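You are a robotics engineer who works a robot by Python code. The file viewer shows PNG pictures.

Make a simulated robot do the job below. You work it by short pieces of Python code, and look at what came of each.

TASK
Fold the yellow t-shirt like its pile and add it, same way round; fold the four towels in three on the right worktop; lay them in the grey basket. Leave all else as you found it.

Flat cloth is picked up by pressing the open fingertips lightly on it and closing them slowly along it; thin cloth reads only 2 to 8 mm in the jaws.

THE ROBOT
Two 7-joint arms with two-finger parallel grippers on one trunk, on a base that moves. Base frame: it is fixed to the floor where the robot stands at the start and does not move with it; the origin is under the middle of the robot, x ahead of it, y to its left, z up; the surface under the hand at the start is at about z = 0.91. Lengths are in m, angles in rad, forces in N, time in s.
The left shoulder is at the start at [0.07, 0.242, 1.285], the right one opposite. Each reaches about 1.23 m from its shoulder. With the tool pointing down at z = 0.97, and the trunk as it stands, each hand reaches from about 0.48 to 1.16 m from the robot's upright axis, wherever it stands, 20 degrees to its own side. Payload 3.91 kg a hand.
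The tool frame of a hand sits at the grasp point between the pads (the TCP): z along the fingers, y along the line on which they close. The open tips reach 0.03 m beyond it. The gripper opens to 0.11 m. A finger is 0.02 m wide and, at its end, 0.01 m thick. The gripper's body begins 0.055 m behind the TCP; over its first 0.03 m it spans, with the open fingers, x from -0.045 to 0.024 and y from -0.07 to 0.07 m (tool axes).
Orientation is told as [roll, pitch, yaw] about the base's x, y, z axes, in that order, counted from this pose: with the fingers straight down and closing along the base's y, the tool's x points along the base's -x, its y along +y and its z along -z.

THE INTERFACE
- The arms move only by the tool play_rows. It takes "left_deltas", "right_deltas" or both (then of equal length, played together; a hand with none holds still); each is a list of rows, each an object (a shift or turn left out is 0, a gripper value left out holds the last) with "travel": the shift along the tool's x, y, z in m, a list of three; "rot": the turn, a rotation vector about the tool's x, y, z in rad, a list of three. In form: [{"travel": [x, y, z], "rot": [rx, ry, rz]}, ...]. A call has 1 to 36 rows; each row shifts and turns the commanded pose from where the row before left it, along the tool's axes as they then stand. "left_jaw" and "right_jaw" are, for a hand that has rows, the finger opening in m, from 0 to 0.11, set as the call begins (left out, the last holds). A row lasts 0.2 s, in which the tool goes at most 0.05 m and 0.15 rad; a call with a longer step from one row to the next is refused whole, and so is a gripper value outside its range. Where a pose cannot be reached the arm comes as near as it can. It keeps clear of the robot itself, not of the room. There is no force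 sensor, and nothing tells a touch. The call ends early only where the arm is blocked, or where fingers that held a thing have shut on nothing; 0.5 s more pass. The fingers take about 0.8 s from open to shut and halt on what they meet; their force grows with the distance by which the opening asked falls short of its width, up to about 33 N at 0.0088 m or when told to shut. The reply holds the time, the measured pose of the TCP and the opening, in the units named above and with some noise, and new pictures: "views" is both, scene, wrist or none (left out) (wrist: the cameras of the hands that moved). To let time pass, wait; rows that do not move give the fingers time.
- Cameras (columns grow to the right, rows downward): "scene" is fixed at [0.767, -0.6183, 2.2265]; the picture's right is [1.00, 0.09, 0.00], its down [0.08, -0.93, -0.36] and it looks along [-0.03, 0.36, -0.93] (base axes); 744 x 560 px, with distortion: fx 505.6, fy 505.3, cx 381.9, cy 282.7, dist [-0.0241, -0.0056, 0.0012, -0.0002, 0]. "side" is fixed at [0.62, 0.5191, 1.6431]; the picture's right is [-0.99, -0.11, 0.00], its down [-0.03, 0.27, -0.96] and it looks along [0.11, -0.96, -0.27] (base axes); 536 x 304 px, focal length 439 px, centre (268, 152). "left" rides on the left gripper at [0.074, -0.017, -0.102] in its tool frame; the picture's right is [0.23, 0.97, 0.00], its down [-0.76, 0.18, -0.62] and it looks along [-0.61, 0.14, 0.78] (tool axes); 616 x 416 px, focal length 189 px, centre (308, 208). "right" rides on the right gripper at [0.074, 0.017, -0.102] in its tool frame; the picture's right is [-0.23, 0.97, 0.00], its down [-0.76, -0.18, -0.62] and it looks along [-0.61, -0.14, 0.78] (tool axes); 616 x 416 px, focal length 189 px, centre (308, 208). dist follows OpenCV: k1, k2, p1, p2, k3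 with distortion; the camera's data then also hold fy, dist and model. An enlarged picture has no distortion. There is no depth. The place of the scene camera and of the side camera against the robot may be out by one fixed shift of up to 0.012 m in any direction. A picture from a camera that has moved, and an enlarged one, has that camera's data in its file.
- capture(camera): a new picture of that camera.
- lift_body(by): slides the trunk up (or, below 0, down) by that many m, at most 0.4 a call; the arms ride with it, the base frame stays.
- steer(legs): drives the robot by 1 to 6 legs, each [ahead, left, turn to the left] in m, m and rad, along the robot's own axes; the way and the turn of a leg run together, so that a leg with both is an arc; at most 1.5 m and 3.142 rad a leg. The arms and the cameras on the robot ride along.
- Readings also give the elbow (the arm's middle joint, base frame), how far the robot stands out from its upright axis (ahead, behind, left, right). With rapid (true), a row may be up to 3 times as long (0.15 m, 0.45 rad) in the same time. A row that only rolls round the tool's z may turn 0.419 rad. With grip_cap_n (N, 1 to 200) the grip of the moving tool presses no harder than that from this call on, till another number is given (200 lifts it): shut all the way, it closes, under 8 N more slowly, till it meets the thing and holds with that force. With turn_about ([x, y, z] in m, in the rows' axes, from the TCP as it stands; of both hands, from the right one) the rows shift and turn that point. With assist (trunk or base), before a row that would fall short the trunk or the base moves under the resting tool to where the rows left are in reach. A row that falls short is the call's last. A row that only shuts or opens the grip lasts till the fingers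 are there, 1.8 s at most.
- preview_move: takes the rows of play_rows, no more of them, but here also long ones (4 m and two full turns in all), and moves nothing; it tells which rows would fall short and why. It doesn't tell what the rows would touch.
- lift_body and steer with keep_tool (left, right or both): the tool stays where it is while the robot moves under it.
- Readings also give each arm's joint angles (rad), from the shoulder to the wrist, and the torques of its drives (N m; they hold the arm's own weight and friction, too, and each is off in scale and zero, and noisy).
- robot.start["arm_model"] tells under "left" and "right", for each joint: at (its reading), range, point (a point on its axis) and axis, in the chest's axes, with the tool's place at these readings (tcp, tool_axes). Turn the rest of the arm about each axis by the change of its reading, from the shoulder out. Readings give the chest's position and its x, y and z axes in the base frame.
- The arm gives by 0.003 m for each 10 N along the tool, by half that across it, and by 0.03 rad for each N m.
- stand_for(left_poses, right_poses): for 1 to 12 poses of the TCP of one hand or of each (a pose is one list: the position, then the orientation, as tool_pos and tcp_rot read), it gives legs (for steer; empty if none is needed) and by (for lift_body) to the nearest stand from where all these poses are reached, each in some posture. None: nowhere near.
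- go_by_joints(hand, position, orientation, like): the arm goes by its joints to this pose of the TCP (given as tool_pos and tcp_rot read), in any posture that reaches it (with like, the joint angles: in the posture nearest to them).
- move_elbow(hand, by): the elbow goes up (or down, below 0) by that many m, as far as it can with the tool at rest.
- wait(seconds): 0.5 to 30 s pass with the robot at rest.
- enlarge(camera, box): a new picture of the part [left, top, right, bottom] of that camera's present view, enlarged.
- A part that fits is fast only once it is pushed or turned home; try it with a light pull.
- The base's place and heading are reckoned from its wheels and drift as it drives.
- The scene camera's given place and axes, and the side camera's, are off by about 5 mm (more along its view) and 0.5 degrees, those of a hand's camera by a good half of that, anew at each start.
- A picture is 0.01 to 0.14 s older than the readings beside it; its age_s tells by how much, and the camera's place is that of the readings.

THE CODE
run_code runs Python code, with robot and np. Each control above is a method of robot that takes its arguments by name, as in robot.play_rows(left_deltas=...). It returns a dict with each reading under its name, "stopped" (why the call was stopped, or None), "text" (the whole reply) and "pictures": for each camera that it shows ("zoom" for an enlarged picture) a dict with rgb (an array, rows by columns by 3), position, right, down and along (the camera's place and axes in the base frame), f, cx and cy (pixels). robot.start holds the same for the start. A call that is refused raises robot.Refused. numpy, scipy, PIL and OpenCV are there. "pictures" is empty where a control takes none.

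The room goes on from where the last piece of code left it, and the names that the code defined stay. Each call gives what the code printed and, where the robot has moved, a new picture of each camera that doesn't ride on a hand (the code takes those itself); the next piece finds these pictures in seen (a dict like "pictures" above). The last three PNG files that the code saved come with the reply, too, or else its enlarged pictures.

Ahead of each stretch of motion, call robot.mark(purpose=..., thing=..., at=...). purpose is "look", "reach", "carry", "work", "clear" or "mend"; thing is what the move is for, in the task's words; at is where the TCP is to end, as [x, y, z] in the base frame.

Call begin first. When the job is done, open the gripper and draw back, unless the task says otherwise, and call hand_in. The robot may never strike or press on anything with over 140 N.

Request:
begin()

```text
The code runs in /workdir/runs/start0.
time: 0.0
left_tool_pos: [0.7961, -0.0411, 1.6187]
left_tcp_rot: [0.0, 0.0, 0.0]
left_grip_width: 0.11
left_joint angles: [2.508, 0.119, -2.164, 1.079, -0.59, 1.721, -2.398]
left_joint torques: [61.48, 5.47, 11.36, -21.85, -0.52, -0.26, 0.45]
left_elbow: [0.407, 0.276, 1.708]
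right_tool_pos: [0.5273, -0.5813, 1.5781]
right_tcp_rot: [0.0, 0.0, 0.0]
right_grip_width: 0.11
right_joint angles: [2.18, -0.307, 1.29, 1.707, 0.904, 1.892, 1.545]
right_joint torques: [37.08, -1.96, -15.17, -11.41, 0.33, 0.03, -0.22]
right_elbow: [0.496, -0.113, 1.594]
trunk travel left (down, up): [-0.73, 0.21]
robot x, y, heading: [-0.0012, -0.0031, 0.0]
stands out: [0.86, 0.27, 0.38, 0.65]
chest position: [0.0116, -0.0011, 1.2842]
chest axes: [[1.0, 0.0001, -0.0091], [-0.0001, 1.0, 0.0009], [0.0091, -0.0009, 1.0]]
at 0 s; pictures: scene, side
```

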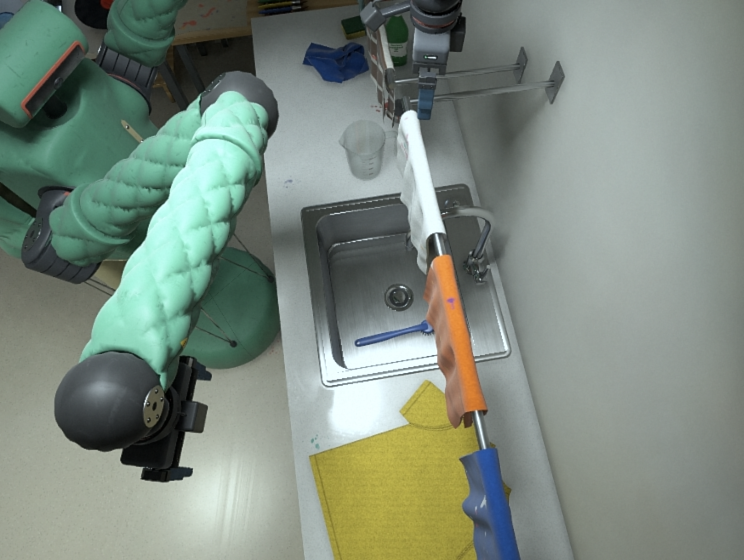

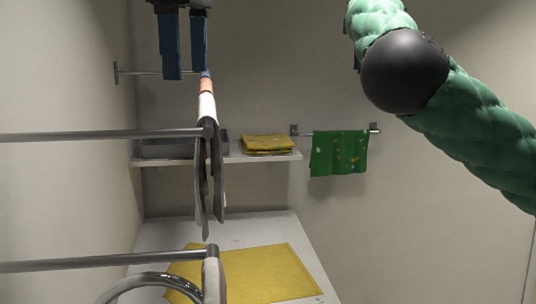

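```python
from PIL import Image
import json
print(robot.start.keys())
print(robot.start['text'])
print(robot.start['arm_model'])
def save(p,name,scale=1):
    im=Image.fromarray(p['rgb'])
    if scale!=1: im=im.resize((int(im.width*scale),int(im.height*scale)),Image.LANCZOS)
    im.save(name)
for c in ['left','right']:
    r=robot.capture(camera=c)
    p=r['pictures'][c]
    print({k:v for k,v in p.items() if k!='rgb'})
    save(p,c+'.png',2)
r=robot.capture(camera='side'); save(r['pictures']['side'],'side.png',2)
print({k:v for k,v in r['pictures']['side'].items() if k!='rgb'})
```

```text
dict_keys(['stopped', 'text', 'time', 'left_tool_pos', 'left_tcp_rot', 'left_grip_width', 'left_joint angles', 'left_joint torques', 'left_elbow', 'right_tool_pos', 'right_tcp_rot', 'right_grip_width', 'right_joint angles', 'right_joint torques', 'right_elbow', 'trunk travel left (down, up)', 'robot x, y, heading', 'stands out', 'chest position', 'chest axes', 'pictures', 'arm_model'])
time: 0.0
left_tool_pos: [0.7961, -0.0411, 1.6187]
left_tcp_rot: [0.0, 0.0, 0.0]
left_grip_width: 0.11
left_joint angles: [2.508, 0.119, -2.164, 1.079, -0.59, 1.721, -2.398]
left_joint torques: [61.48, 5.47, 11.36, -21.85, -0.52, -0.26, 0.45]
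left_elbow: [0.407, 0.276, 1.708]
right_tool_pos: [0.5273, -0.5813, 1.5781]
right_tcp_rot: [0.0, 0.0, 0.0]
right_grip_width: 0.11
right_joint angles: [2.18, -0.307, 1.29, 1.707, 0.904, 1.892, 1.545]
right_joint torques: [37.08, -1.96, -15.17, -11.41, 0.33, 0.03, -0.22]
right_elbow: [0.496, -0.113, 1.594]
trunk travel left (down, up): [-0.73, 0.21]
robot x, y, heading: [-0.0012, -0.0031, 0.0]
stands out: [0.86, 0.27, 0.38, 0.65]
chest position: [0.0116, -0.0011, 1.2842]
chest axes: [[1.0, 0.0001, -0.0091], [-0.0001, 1.0, 0.0009], [0.0091, -0.0009, 1.0]]
{'left': {'at': [2.50804, 0.11868, -2.16491, 1.07896, -0.58922, 1.7202, -2.39773], 'range': [[-1.15192, 2.96706], [-0.40143, 2.56563], [-2.56563, 2.56563], [0.03491, 2.51327], [-2.86234, 2.86234], [-2.00713, 2.00713], [-3.00197, 3.00197]], 'point': [[0.0583, 0.157, 0.0011], [0.0583, 0.2436, 0.0011], [0.1525, 0.263, 0.1317], [0.3913, 0.2775, 0.4275], [0.5172, 0.189, 0.4841], [0.7633, -0.0382, 0.5394], [0.7643, -0.0383, 0.4844]], 'axis': [[0.0, -1.0, 0.0009], [-0.8112, 0.0005, 0.5847], [-0.5806, -0.1192, -0.8054], [0.6334, 0.5554, -0.5388], [-0.7251, 0.6692, -0.1627], [0.6768, 0.7361, 0.0114], [-0.018, 0.001, 0.9998]], 'slides': [False, False, False, False, False, False, False], 'tcp': [0.7667, -0.0384, 0.3494], 'tool_axes': [[-0.9998, -0.0004, -0.018], [-0.0004, 1.0, -0.001], [0.018, -0.001, -0.9998]]}, 'right': {'at': [2.17957, -0.30735, 1.2898, 1.7078, 0.90443, 1.89141, 1.54409], 'range': [[-1.15192, 2.96706], [-0.40143, 2.56563], [-2.56563, 2.56563], [0.03491, 2.51327], [-2.86234, 2.86234], [-2.00713, 2.00713], [-3.00197, 3.00197]], 'point': [[0.0583, -0.1548, 0.0014], [0.0583, -0.2414, 0.0015], [0.1844, -0.1922, 0.091], [0.4813, -0.1115, 0.3146], [0.5054, -0.2564, 0.3874], [0.4951, -0.5783, 0.4947], [0.4961, -0.5784, 0.4398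]], 'axis': [[0.0, -1.0, 0.0009], [0.5793, -0.0007, -0.8151], [0.7769, 0.303, 0.5518], [0.6249, -0.265, -0.7343], [-0.0305, -0.9482, 0.3162], [0.9995, -0.0261, 0.0183], [0.0183, -0.0017, -0.9998]], 'slides': [False, False, False, False, False, False, False], 'tcp': [0.4985, -0.5786, 0.3048], 'tool_axes': [[-0.9998, -0.0006, -0.0183], [-0.0006, 1.0, -0.0017], [0.0183, -0.0017, -0.9998]]}}
{'position': array([ 0.7219, -0.0571,  1.7196]), 'right': array([-0.2274,  0.9738,  0.0027]), 'down': array([0.7616, 0.1762, 0.6236]), 'along': array([ 0.6068,  0.1439, -0.7818]), 'f': 189.4, 'cx': 308.0, 'cy': 208.0, 'age_s': 0.037}
{'position': array([ 0.4543, -0.5661,  1.6808]), 'right': array([0.2268, 0.9739, 0.0024]), 'down': array([ 0.7617, -0.1789,  0.6228]), 'along': array([ 0.607 , -0.1395, -0.7824]), 'f': 189.4, 'cx': 308.0, 'cy': 208.0, 'age_s': 0.046}
{'position': array([0.62  , 0.5191, 1.6431]), 'right': array([-0.9935, -0.1141,  0.    ]), 'down': array([-0.0306,  0.2665, -0.9633]), 'along': array([ 0.1099, -0.957 , -0.2683]), 'f': 438.6, 'cx': 268.0, 'cy': 152.0, 'age_s': 0.08}
at 0 s; pictures: left.png, right.png, side.png
```

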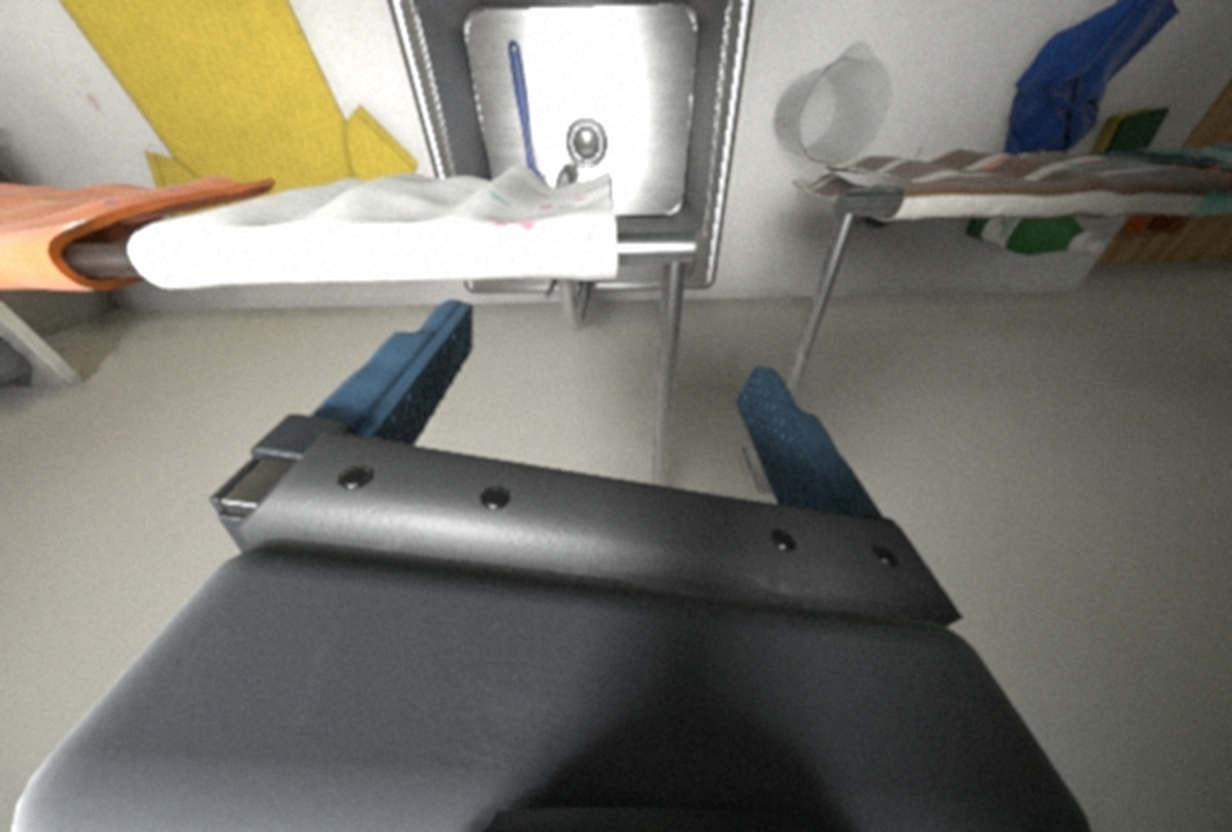

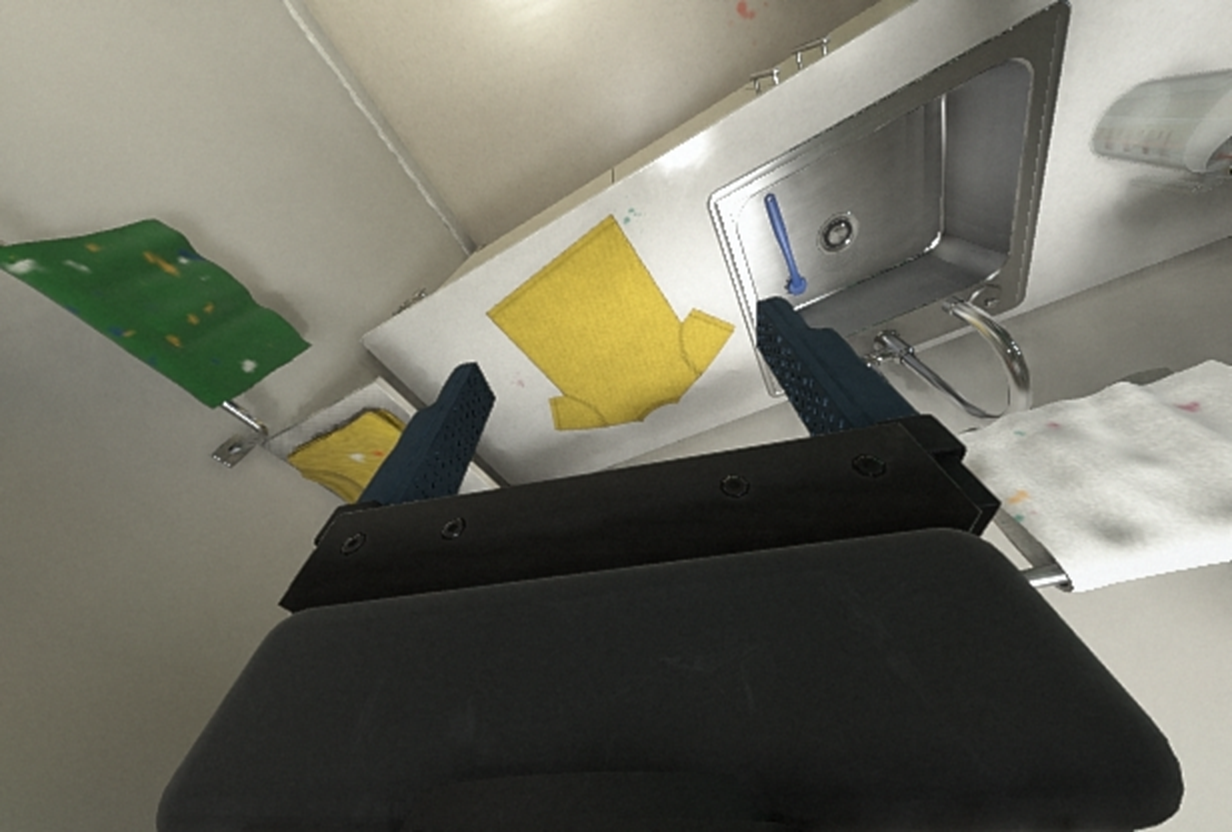

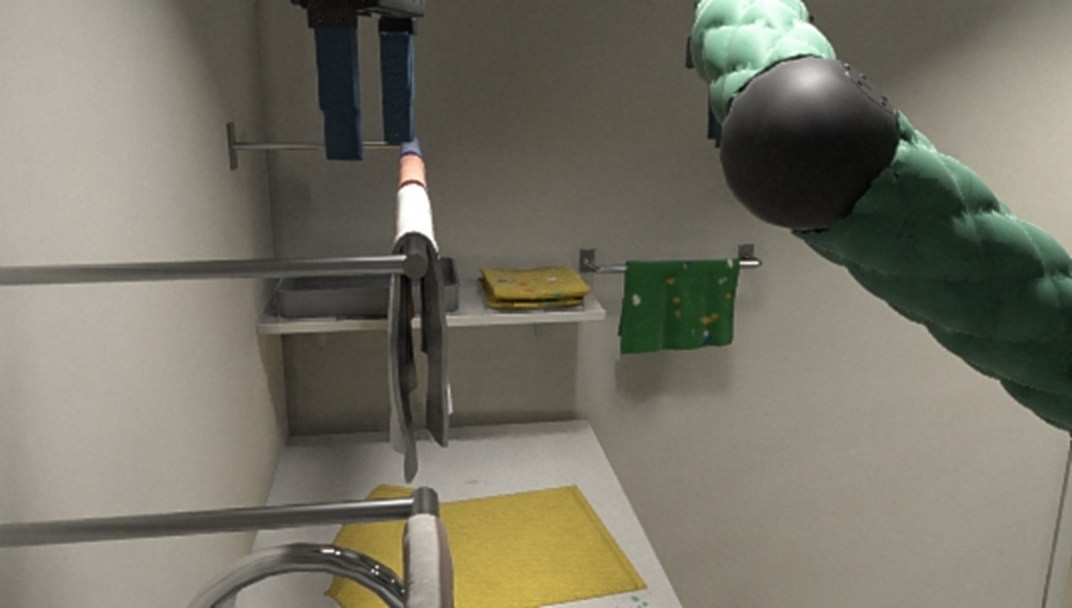

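```python
def zoom(c,box,name,scale=1):
    r=robot.enlarge(camera=c,box=box); p=r['pictures']['zoom']; save(p,name,scale); return p
z1=zoom('side',[225,115,325,175],'a.png'); print(z1['rgb'].shape,{k:v for k,v in z1.items() if k!='rgb'})
z2=zoom('side',[115,50,275,260],'b.png')
z3=zoom('side',[280,105,400,190],'c.png')
```

```text
(304, 536, 3) {'position': array([0.62  , 0.5191, 1.6431]), 'right': array([-0.9935, -0.1141,  0.    ]), 'down': array([-0.0306,  0.2665, -0.9633]), 'along': array([ 0.1099, -0.957 , -0.2683]), 'f': 2222.1, 'cx': 232.5, 'cy': 187.5, 'age_s': 0.08}
at 0 s; pictures: a.png, b.png, c.png
```

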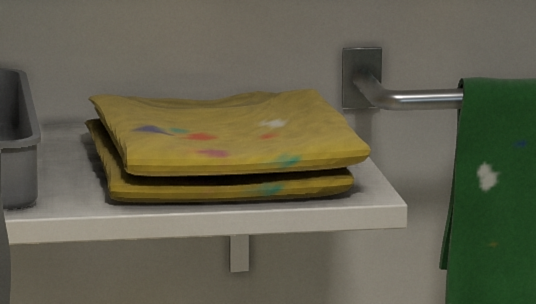

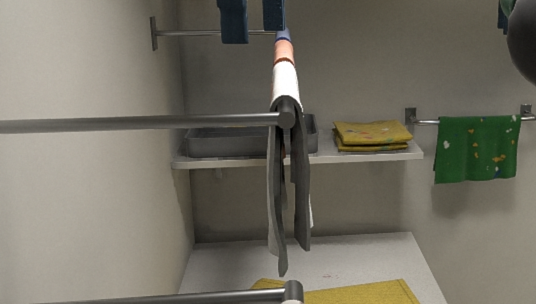

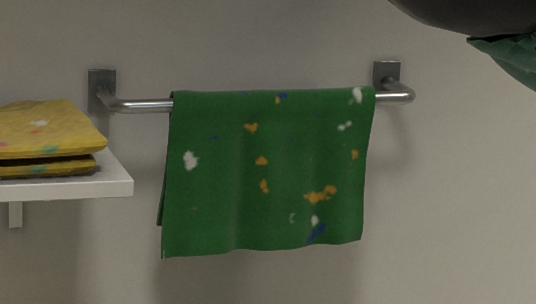

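```python
z1=zoom('scene',[280,0,580,220],'a.png')
z2=zoom('scene',[340,90,560,330],'b.png')
z3=zoom('scene',[280,330,600,560],'c.png')
```

```text
at 0 s; pictures: a.png, b.png, c.png
```

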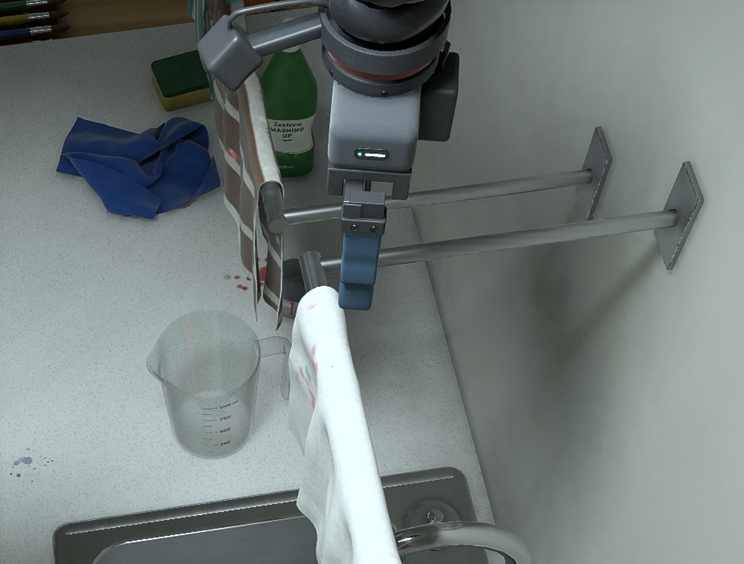

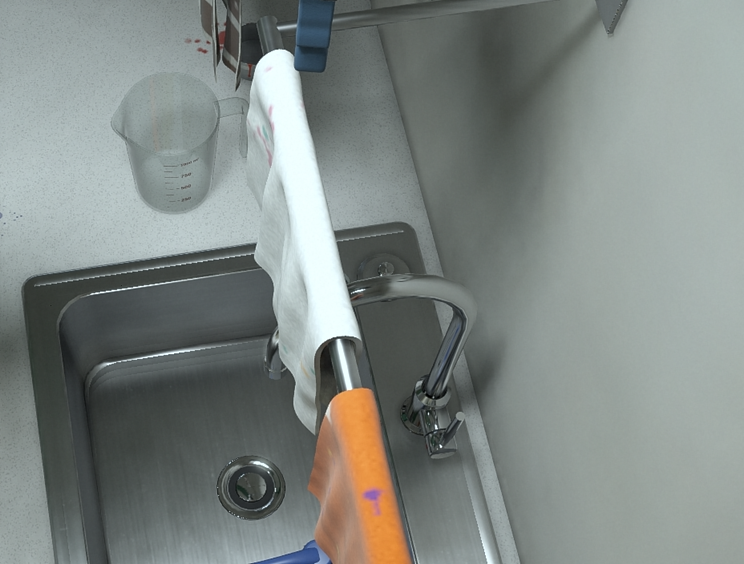

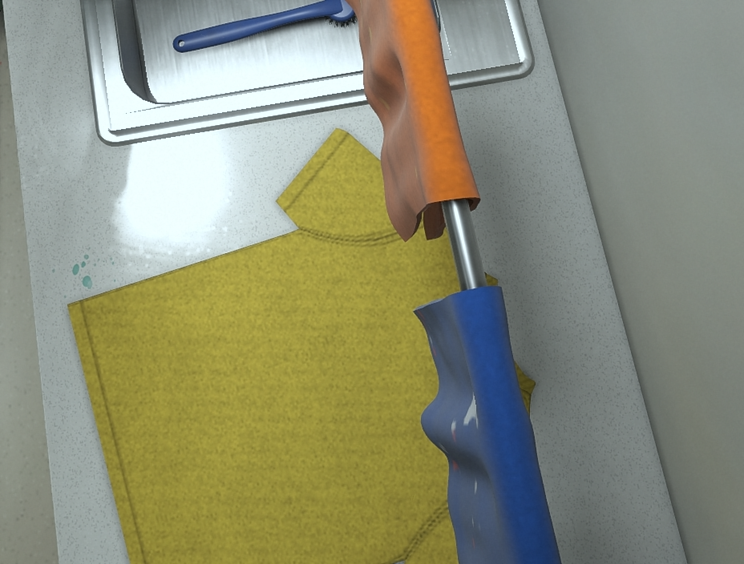

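```python
z1=zoom('left',[380,0,616,170],'a.png',2)
z2=zoom('right',[220,90,400,230],'b.png',2)
z3=zoom('right',[100,170,240,270],'c.png',2)
```

```text
at 0 s; pictures: a.png, b.png, c.png
```

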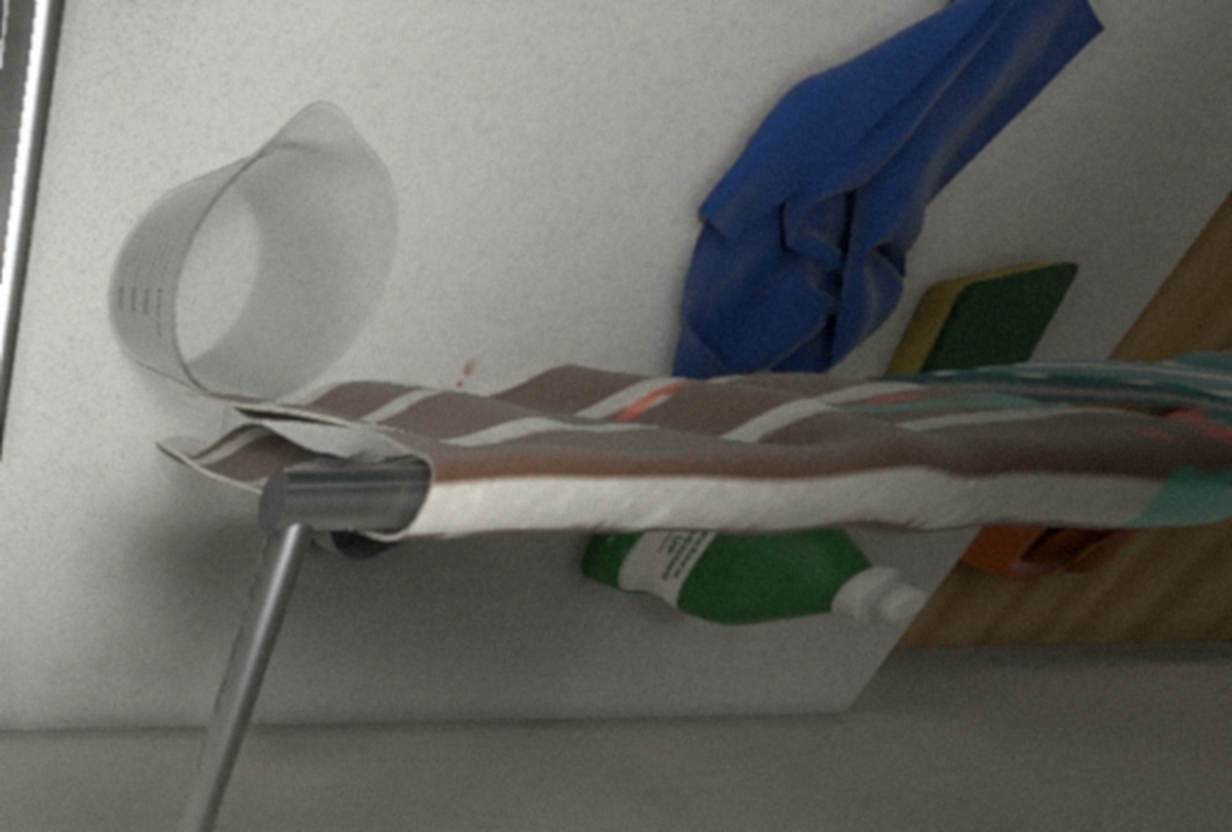

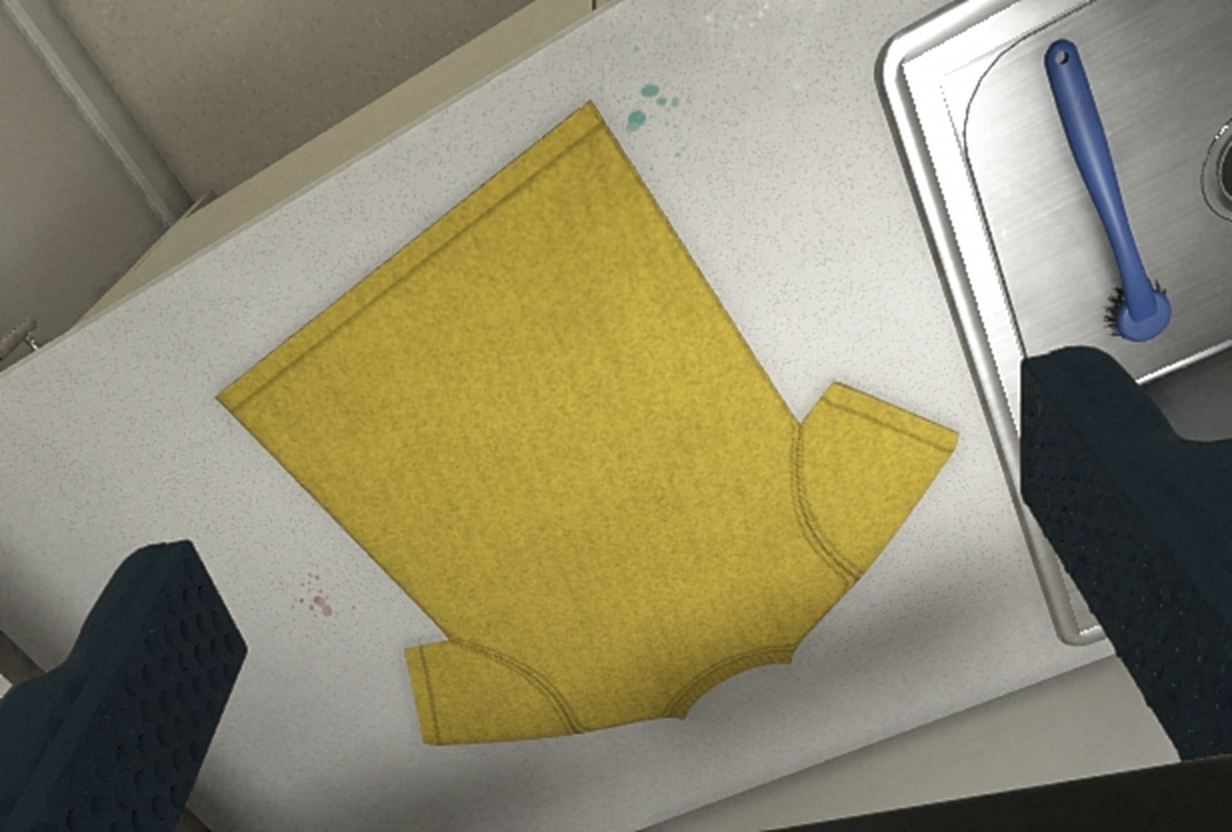

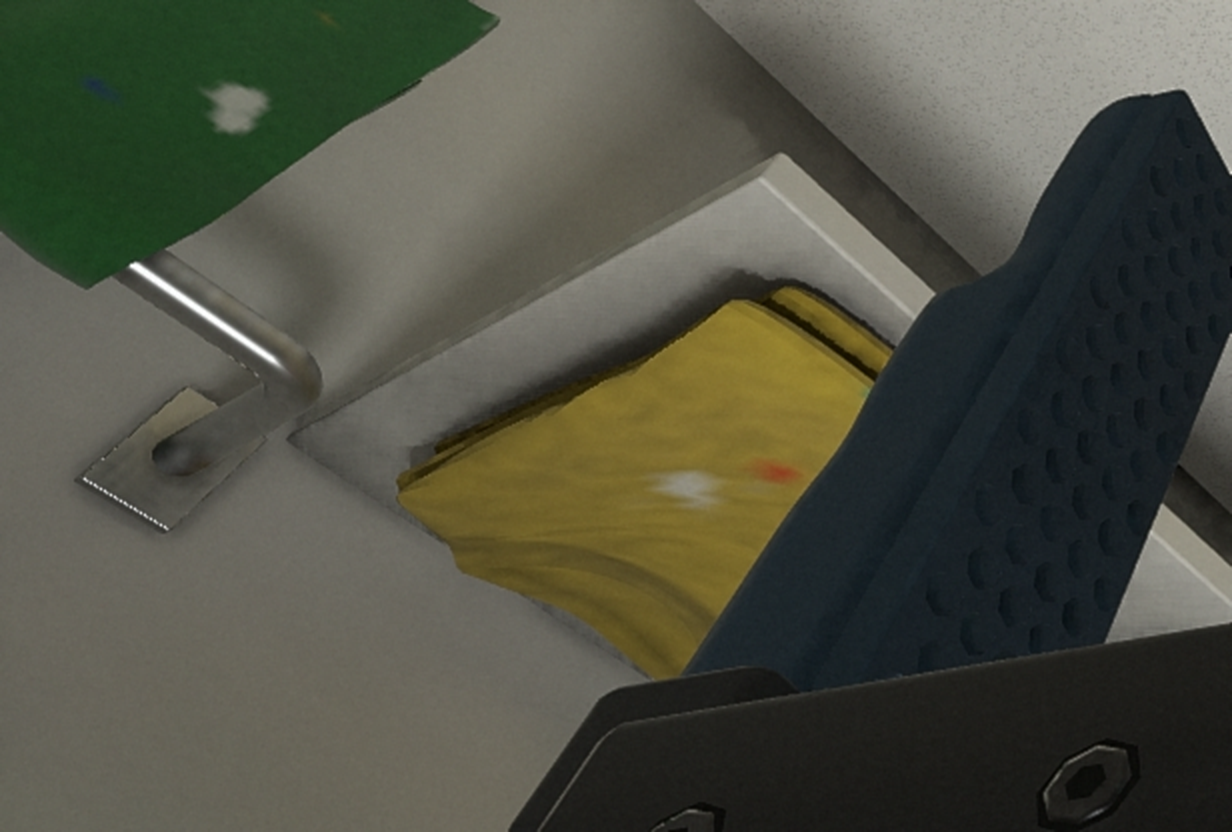

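```python
z1=zoom('scene',[340,0,464,130],'a.png',1.5)
z2=zoom('side',[170,55,260,245],'b.png',2)
z3=zoom('left',[500,40,616,140],'c.png',2)
```

```text
at 0 s; pictures: a.png, b.png, c.png
```

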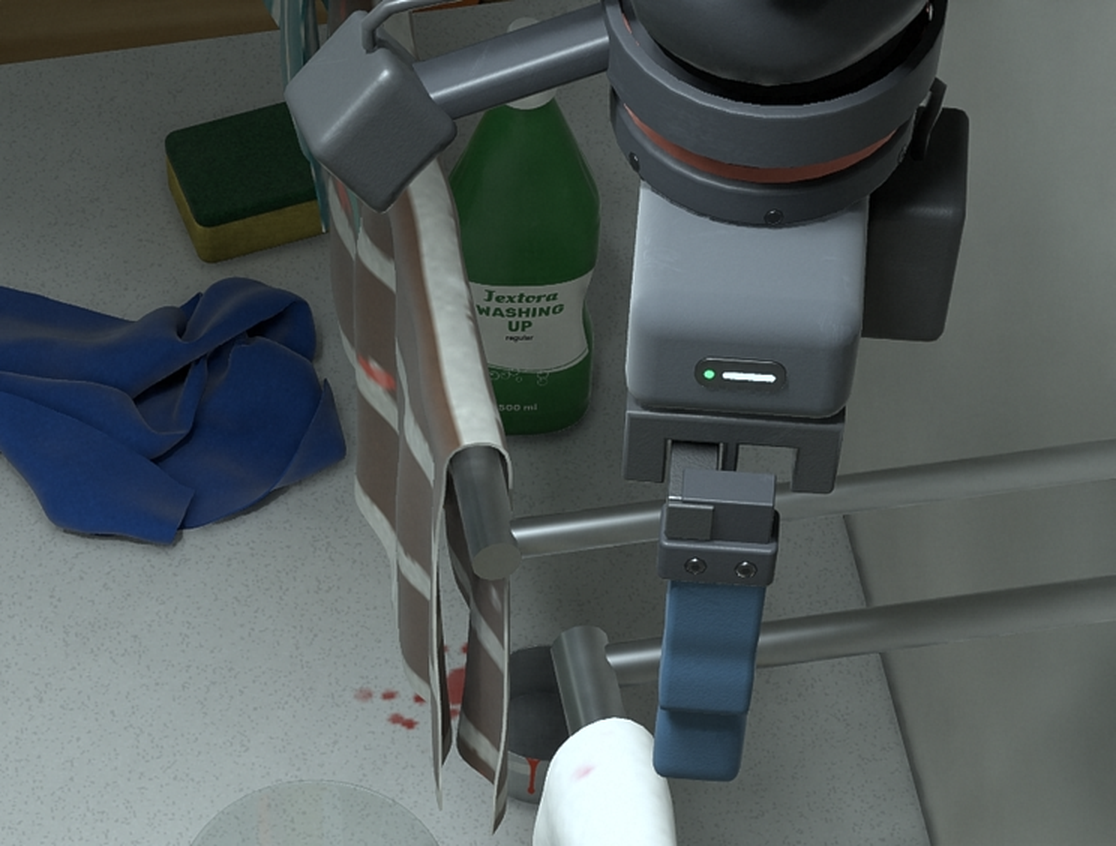

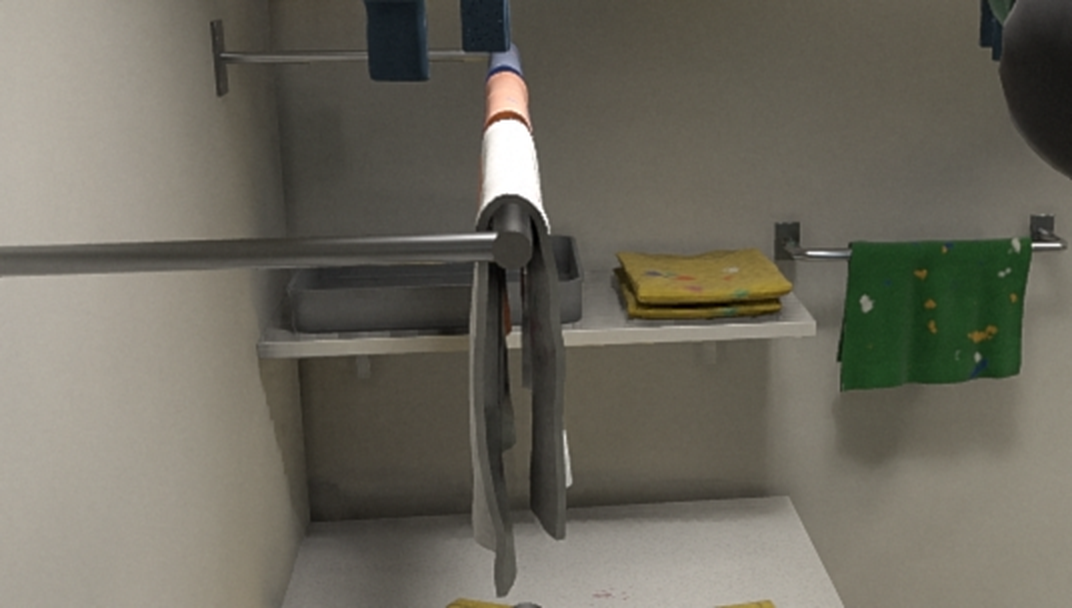

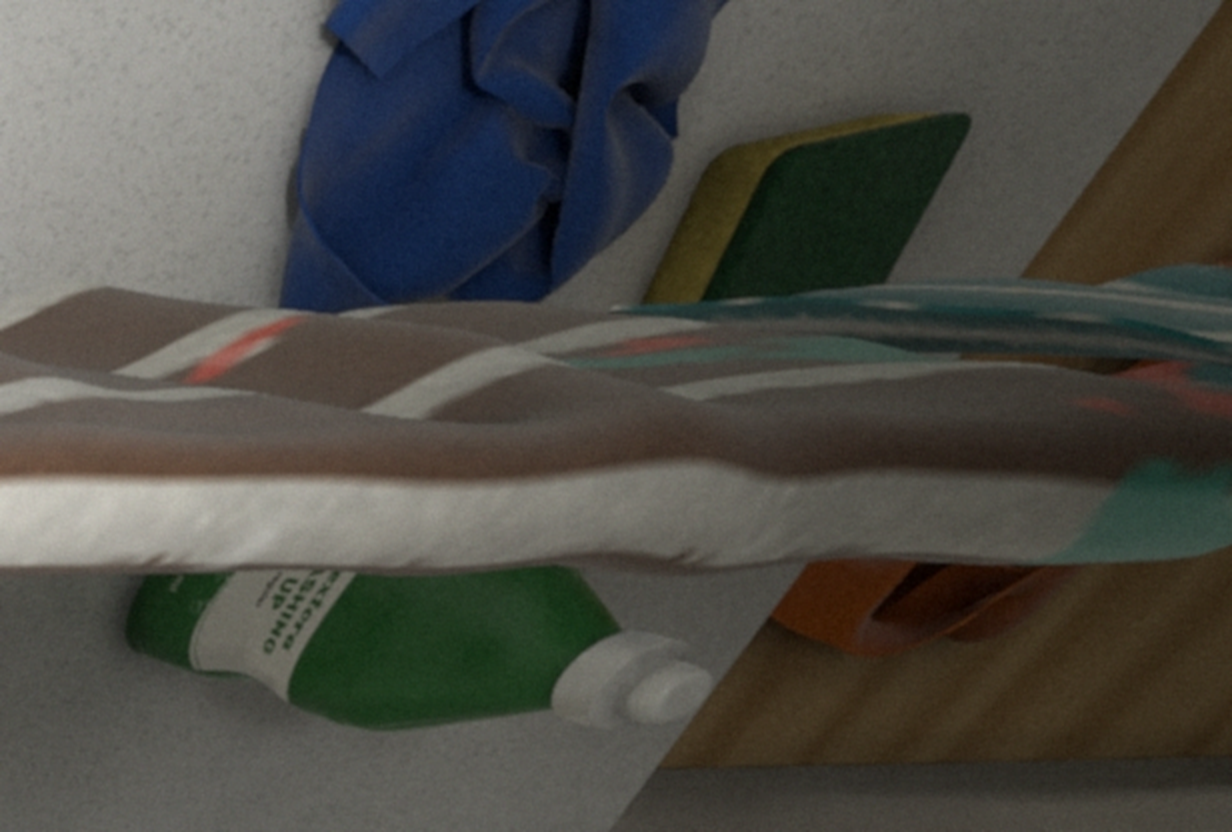

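```python
import cv2
from scipy.spatial.transform import Rotation as Rot
np.set_printoptions(precision=4,suppress=True,linewidth=150)
def cap(c): return robot.capture(camera=c)['pictures'][c]
P0={c:cap(c) for c in ['scene','side','left','right']}
print({k:v for k,v in P0['scene'].items() if k!='rgb'})
def KD(p):
    K=np.array([[p['f'],0,p['cx']],[0,p.get('fy',p['f']),p['cy']],[0,0,1.]]); D=np.array(p.get('dist',[0,0,0,0,0]),float); return K,D
def RM(p): return np.array([p['right'],p['down'],p['along']]).T
def ray(p,uv):
    K,D=KD(p); n=cv2.undistortPoints(np.array([[uv]],float),K,D)[0,0]
    d=RM(p)@np.array([n[0],n[1],1.]); return np.array(p['position']),d/np.linalg.norm(d)
def onz(p,uv,z):
    o,d=ray(p,uv); return o+d*(z-o[2])/d[2]
def onplane(p,uv,n,c):
    o,d=ray(p,uv); n=np.array(n,float); return o+d*(c-n@o)/(n@d)
def proj(p,X):
    X=np.atleast_2d(np.array(X,float)); K,D=KD(p); Y=(X-p['position'])@RM(p)
    uv,_=cv2.projectPoints(Y,np.zeros(3),np.zeros(3),K,D); return uv[:,0,:]
def tri(*obs):
    A=np.zeros((3,3));b=np.zeros(3);rs=[]
    for p,uv in obs:
        o,d=ray(p,uv); M=np.eye(3)-np.outer(d,d); A+=M;b+=M@o;rs.append((o,M))
    X=np.linalg.solve(A,b); return X,[round(float(np.linalg.norm(M@(X-o))),4) for o,M in rs]
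S=P0['scene'];SD=P0['side'];L=P0['left'];R=P0['right']
for uv in [(251,20),(278,300),(304,559),(470,170),(570,559),(310,456),(427,380),(400,411),(409,423),(322,386),(510,355)]:
    print(uv,onz(S,uv,0.91))
print('hem near',tri((S,(309.5,456)),(R,(612/2,214/2)),(SD,(646/2,587/2))))
print('hem far',tri((R,(487/2,314/2)),(SD,(576/2,486/2))))
print('sleeve far',tri((R,(556/2,430/2)),(SD,(378/2,485/2))))
print('counter corner',tri((R,(362/2,338/2)),(SD,(588/2,421/2))))
print('shelf corner',tri((R,(380/2,378/2)),(SD,(605/2,311/2))))
print('green top L',tri((R,(217/2,407/2)),(SD,(627/2,261/2))))
print('green bot L',tri((R,(311/2,347/2)),(SD,(621/2,354/2))))
print('green bot R',tri((R,(158/2,220/2)),(SD,(733/2,345/2))))
print('rail end',tri((L,(695/2,247/2)),(SD,(415/2,265/2)),(S,(405.5,102))))
print('rail2 end',tri((L,(838/2,205/2)),(SD,(425/2,497/2)),(S,(394.7,86))))
```

```text
{'position': array([ 0.767 , -0.6183,  2.2265]), 'right': array([0.9963, 0.0864, 0.    ]), 'down': array([ 0.0807, -0.9307, -0.3567]), 'along': array([-0.0308,  0.3553, -0.9342]), 'f': 505.6, 'cx': 381.9, 'cy': 282.7, 'fy': 505.3, 'dist': array([-0.0241, -0.0056,  0.0012, -0.0002,  0.    ]), 'model': 'radial', 'age_s': 0.111}
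(251, 20) [0.1786 0.8308 0.91  ]
(278, 300) [ 0.443  -0.1931  0.91  ]
(304, 559) [ 0.6029 -0.8166  0.91  ]
(470, 170) [0.9599 0.2732 0.91  ]
(570, 559) [ 1.2192 -0.7651  0.91  ]
(310, 456) [ 0.5863 -0.5895  0.91  ]
(427, 380) [ 0.8637 -0.3771  0.91  ]
(400, 411) [ 0.7997 -0.4617  0.91  ]
(409, 423) [ 0.8245 -0.4893  0.91  ]
(322, 386) [ 0.5939 -0.4161  0.91  ]
(510, 355) [ 1.0792 -0.2924  0.91  ]
hem near (array([ 0.5885, -0.5962,  0.9153]), [0.007, 0.0075, 0.0016])
hem far (array([ 0.7148, -0.9091,  0.9073]), [0.0034, 0.0034])
sleeve far (array([ 1.066 , -0.8727,  0.9055]), [0.0002, 0.0002])
counter corner (array([ 0.7076, -1.209 ,  0.9045]), [0.0003, 0.0003])
shelf corner (array([ 0.6679, -0.9648,  1.2178]), [0.0007, 0.0007])
green top L (array([ 0.6355, -1.1709,  1.2633]), [0.0014, 0.0014])
green bot L (array([ 0.6442, -1.168 ,  1.0725]), [0.0035, 0.0035])
green bot R (array([ 0.4171, -1.2308,  1.0786]), [0.0039, 0.0039])
rail end (array([ 0.7587, -0.0077,  1.5189]), [0.0049, 0.0015, 0.0034])
rail2 end (array([0.7303, 0.1087, 1.4212]), [0.0052, 0.0042, 0.0034])
at 0 s; pictures: none, as the robot has not moved
```

```python
TH=np.radians(14.4)
def Rz(a): return Rot.from_euler('z',a).as_matrix()
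RW=Rz(TH)
def toR(X): return np.array(X,float)@RW
def toB(X): return np.array(X,float)@RW.T
U=RW[:,0];V=RW[:,1]
def onu(p,uv,u): return toR(onplane(p,uv,U,u))
def onv(p,uv,v): return toR(onplane(p,uv,V,v))
print('bracket2',onu(SD,(116,73),0.998))
for n,uv in [('white L',(409,112)),('white R',(436,234)),('orange L',(441,256)),('orange R',(477,411)),('blue L',(487,449)),('blue edge',(510,559))]:
    print(n,toR(onz(S,uv,1.53)))
for n,uv in [('white bot R',(420,274)),('orange bot R',(454,428)),('blue bot L',(459,459)),('white bot L',(398,135))]:
    print(n,onu(S,uv,0.715))
for n,uv in [('w1',(410/2,482/2)),('w2',(447/2,446/2))]: print(n,onv(SD,uv,-0.235))
for n,uv in [('shelf L',(258/2,324/2)),('shelf R',(605/2,311/2)),('basket bot L',(281/2,318/2)),('basket bot R',(457/2,310/2)),('pile bl',(490/2,309/2)),('pile br',(582/2,305/2))]:
    print(n,toR(onz(SD,uv,1.218)))
for X in [[0.6355, -1.1709,  1.2633],[ 0.6442, -1.168 ,  1.0725],[ 0.4171, -1.2308,  1.0786],[0.7303, 0.1087, 1.4212],[0.7961, -0.0411, 1.6187],[0.5273, -0.5813, 1.5781]]: print(toR(X))
def ortho(p,z,ur,vr,res=0.001,grid=0.1,plane='z'):
    # picture: up=+u, right=-v
    us=np.arange(ur[1],ur[0],-res); vs=np.arange(vr[1],vr[0],-res)
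    UU,VV=np.meshgrid(us,vs,indexing='ij'); X=toB(np.stack([UU,VV,np.full_like(UU,z)],-1).reshape(-1,3))
    Y=(X-p['position'])@RM(p); K,D=KD(p); x=Y[:,0]/Y[:,2];y=Y[:,1]/Y[:,2];r2=x*x+y*y
    k=1+D[0]*r2+D[1]*r2*r2+D[4]*r2**3
    xd=x*k+2*D[2]*x*y+D[3]*(r2+2*x*x); yd=y*k+D[2]*(r2+2*y*y)+2*D[3]*x*y
    mx=(K[0,0]*xd+K[0,2]); my=(K[1,1]*yd+K[1,2]); mx[Y[:,2]<0.01]=-1
    im=cv2.remap(p['rgb'],mx.reshape(UU.shape).astype('f4')-0.5,my.reshape(UU.shape).astype('f4')-0.5,cv2.INTER_CUBIC)
    im=np.ascontiguousarray(im)
    if grid:
        o=im.copy()
        for u in np.arange(np.ceil(ur[0]/grid)*grid,ur[1],grid):
            r=int(round((ur[1]-u)/res)); cv2.line(o,(0,r),(im.shape[1],r),(255,0,0),1); cv2.putText(im,'%.2f'%u,(2,r-2),0,0.45,(255,0,0),1)
        for v in np.arange(np.ceil(vr[0]/grid)*grid,vr[1],grid):
            c=int(round((vr[1]-v)/res)); cv2.line(o,(c,0),(c,im.shape[0]),(255,0,0),1); cv2.putText(im,'%.2f'%v,(c+2,12),0,0.45,(255,0,0),1)
        im=cv2.addWeighted(im,0.7,o,0.3,0)
    return im
zr=robot.enlarge(camera='right',box=[170,70,420,250])['pictures']['zoom']
Image.fromarray(ortho(zr,0.91,(0.3,1.05),(-1.4,-0.45))).save('a.png')
Image.fromarray(ortho(S,0.91,(0.3,1.05),(-1.4,-0.45))).save('b.png')
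```

```text
bracket2 [ 0.998  -1.0242  1.5191]
white L [ 0.7293 -0.2281  1.53  ]
white R [ 0.7277 -0.4621  1.53  ]
orange L [ 0.7276 -0.4994  1.53  ]
orange R [ 0.7288 -0.7308  1.53  ]
blue L [ 0.7306 -0.7807  1.53  ]
blue edge [ 0.7285 -0.9115  1.53  ]
white bot R [ 0.715  -0.4596  1.3646]
orange bot R [ 0.715  -0.7386  1.3864]
blue bot L [ 0.715  -0.7861  1.3711]
white bot L [ 0.715  -0.2146  1.4531]
w1 [ 0.7412 -0.235   1.3489]
w2 [ 0.7138 -0.235   1.3755]
shelf L [ 0.998  -1.1035  1.218 ]
shelf R [ 0.4074 -1.1014  1.218 ]
basket bot L [ 0.9649 -1.1345  1.218 ]
basket bot R [ 0.6645 -1.1433  1.218 ]
pile bl [ 0.6064 -1.1418  1.218 ]
pile br [ 0.4401 -1.1454  1.218 ]
[ 0.3243 -1.2922  1.2633]
[ 0.3335 -1.2915  1.0725]
[ 0.0979 -1.2959  1.0786]
[ 0.7344 -0.0763  1.4212]
[ 0.7609 -0.2378  1.6187]
[ 0.3662 -0.6942  1.5781]
at 0 s; pictures: a.png, b.png
```

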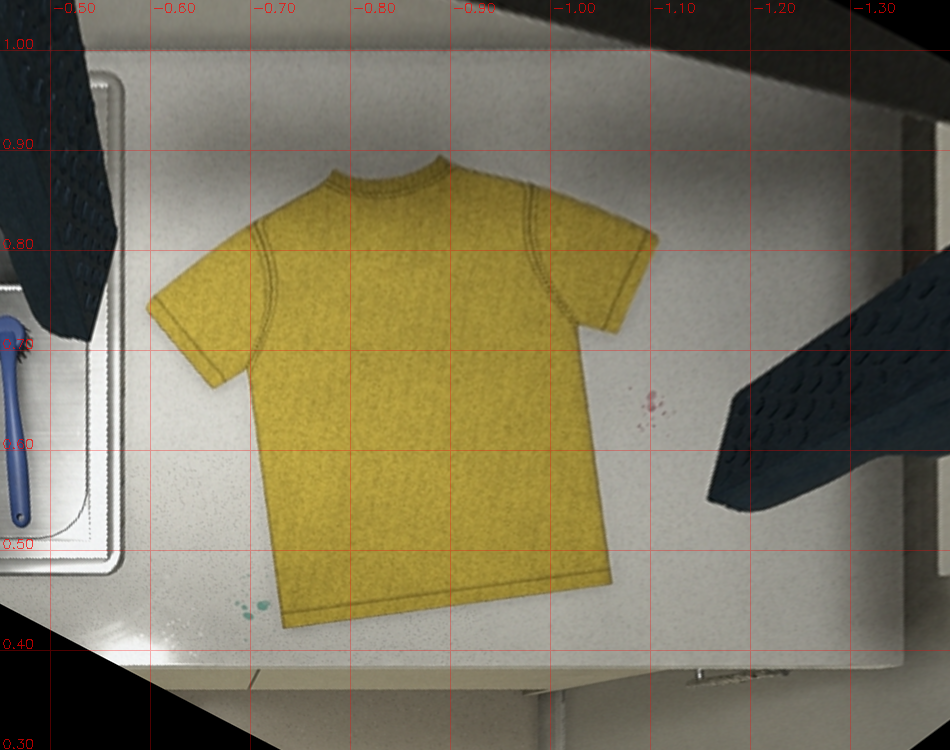

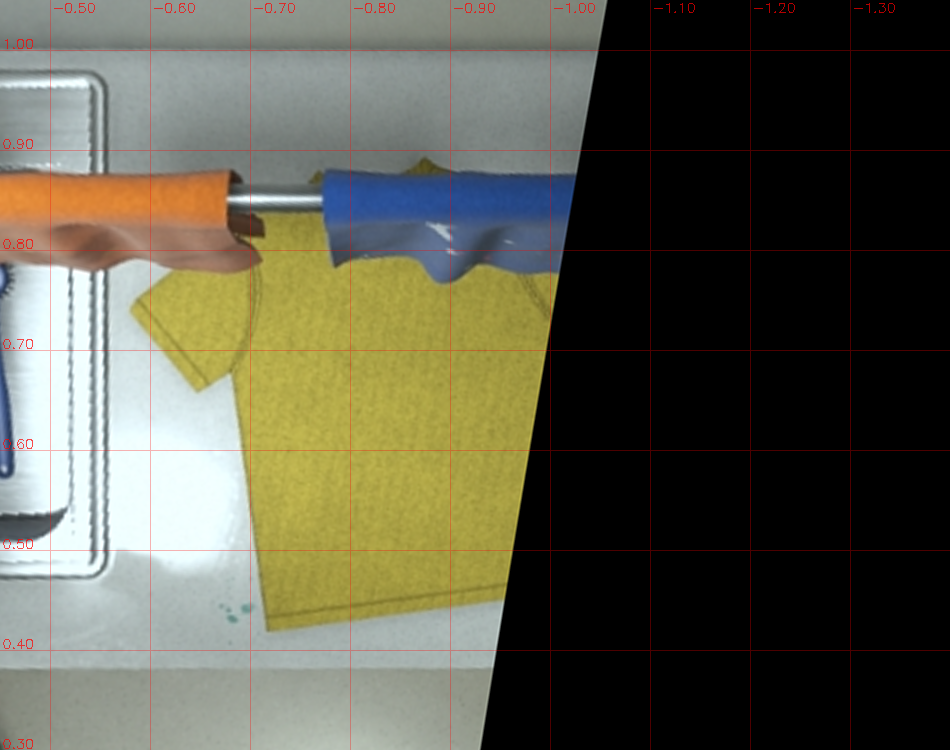

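```python
r=robot.capture(camera='side'); print(r.keys()); print(r['text'])
AM=robot.start['arm_model']
def fk_chest(h,q):
    m=AM[h]; Rm=np.eye(3); t=np.zeros(3); pts=[];axs=[]
    for i in range(7):
        p=np.array(m['point'][i]);a=np.array(m['axis'][i]);a=a/np.linalg.norm(a)
        pts.append(Rm@p+t);axs.append(Rm@a)
        Ri=Rot.from_rotvec(a*(q[i]-m['at'][i])).as_matrix()
        t=t+Rm@(p-Ri@p); Rm=Rm@Ri
    return Rm@np.array(m['tcp'])+t, Rm@np.array(m['tool_axes']).T, np.array(pts),np.array(axs)
for h in ['left','right']:
    p,Rm,pts,axs=fk_chest(h,np.zeros(7)); print(h,p,'\n',Rm,'\n',pts,'\n',axs)
print(robot.preview_move(left_deltas=[{'travel':[0.3,0,0],'rot':[0,0,0]}])['text'])
print(robot.preview_move(left_deltas=[{'travel':[0.3,0,0],'rot':[0,0,0]}]))
for uv in [(0,559),(0,300),(150,559),(280,300),(235,367),(235,249)]: print(uv,toR(onz(S,uv,0.0)),toR(onz(S,uv,0.2)))
```

```text
dict_keys(['stopped', 'text', 'taken', 'pictures'])
taken
left [ 0.0693  0.2428 -1.229 ] 
 [[-0.9999 -0.      0.0091]
 [ 0.      1.     -0.0008]
 [-0.0091 -0.0008 -0.9999]] 
 [[ 0.0583  0.157   0.0011]
 [ 0.0583  0.2436  0.001 ]
 [ 0.0598  0.2435 -0.1612]
 [ 0.1003  0.2433 -0.5395]
 [ 0.0647  0.2431 -0.6995]
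 [ 0.0677  0.2429 -1.039 ]
 [ 0.0681  0.2428 -1.094 ]] 
 [[ 0.     -1.      0.0009]
 [ 1.     -0.      0.009 ]
 [-0.009   0.0008  1.    ]
 [-0.0001 -1.      0.0008]
 [-0.009   0.0008  1.    ]
 [-0.0001 -1.      0.0008]
 [-0.0091  0.0008  1.    ]]
right [ 0.0693 -0.2425 -1.2284] 
 [[-0.9999  0.      0.0089]
 [ 0.      1.     -0.0009]
 [-0.0089 -0.0009 -0.9999]] 
 [[ 0.0583 -0.1548  0.0014]
 [ 0.0583 -0.2414  0.0015]
 [ 0.0597 -0.2415 -0.1608]
 [ 0.1003 -0.2418 -0.539 ]
 [ 0.0646 -0.242  -0.699 ]
 [ 0.0677 -0.2423 -1.0384]
 [ 0.0682 -0.2424 -1.0933]] 
 [[ 0.     -1.      0.0009]
 [-1.      0.     -0.0091]
 [ 0.009  -0.0009 -1.    ]
 [ 0.     -1.      0.0009]
 [ 0.009  -0.0009 -1.    ]
 [-0.     -1.      0.0009]
 [ 0.0089 -0.0009 -1.    ]]
left hand would fall short: row 1 (row 1: the arm would meet the other arm; short by 0.102 m and 0.0 rad; the last pose is in reach with the trunk moved by -0.1 m; with assist the robot looks for a place from which the rows are in reach)
{'stopped': None, 'text': 'left hand would fall short: row 1 (row 1: the arm would meet the other arm; short by 0.102 m and 0.0 rad; the last pose is in reach with the trunk moved by -0.1 m; with assist the robot looks for a place from which the rows are in reach)', 'left hand would fall short': 'row 1 (row 1: the arm would meet the other arm; short by 0.102 m and 0.0 rad; the last pose is in reach with the trunk moved by -0.1 m; with assist the robot looks for a place from which the rows are in reach)', 'pictures': {}}
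(0, 559) [-0.9648 -0.8621  0.    ] [-0.8252 -0.8556  0.2   ]
(0, 300) [-1.0664  0.2604  0.    ] [-0.9177  0.1661  0.2   ]
(150, 559) [-0.364  -0.9505  0.    ] [-0.2784 -0.936   0.2   ]
(280, 300) [0.2464 0.0417 0.    ] [ 0.2772 -0.033   0.2   ]
(235, 367) [ 0.0193 -0.2394  0.    ] [ 0.0705 -0.2888  0.2   ]
(235, 249) [0.0548 0.3386 0.    ] [0.1028 0.2372 0.2   ]
at 0 s; pictures: scene, side
```

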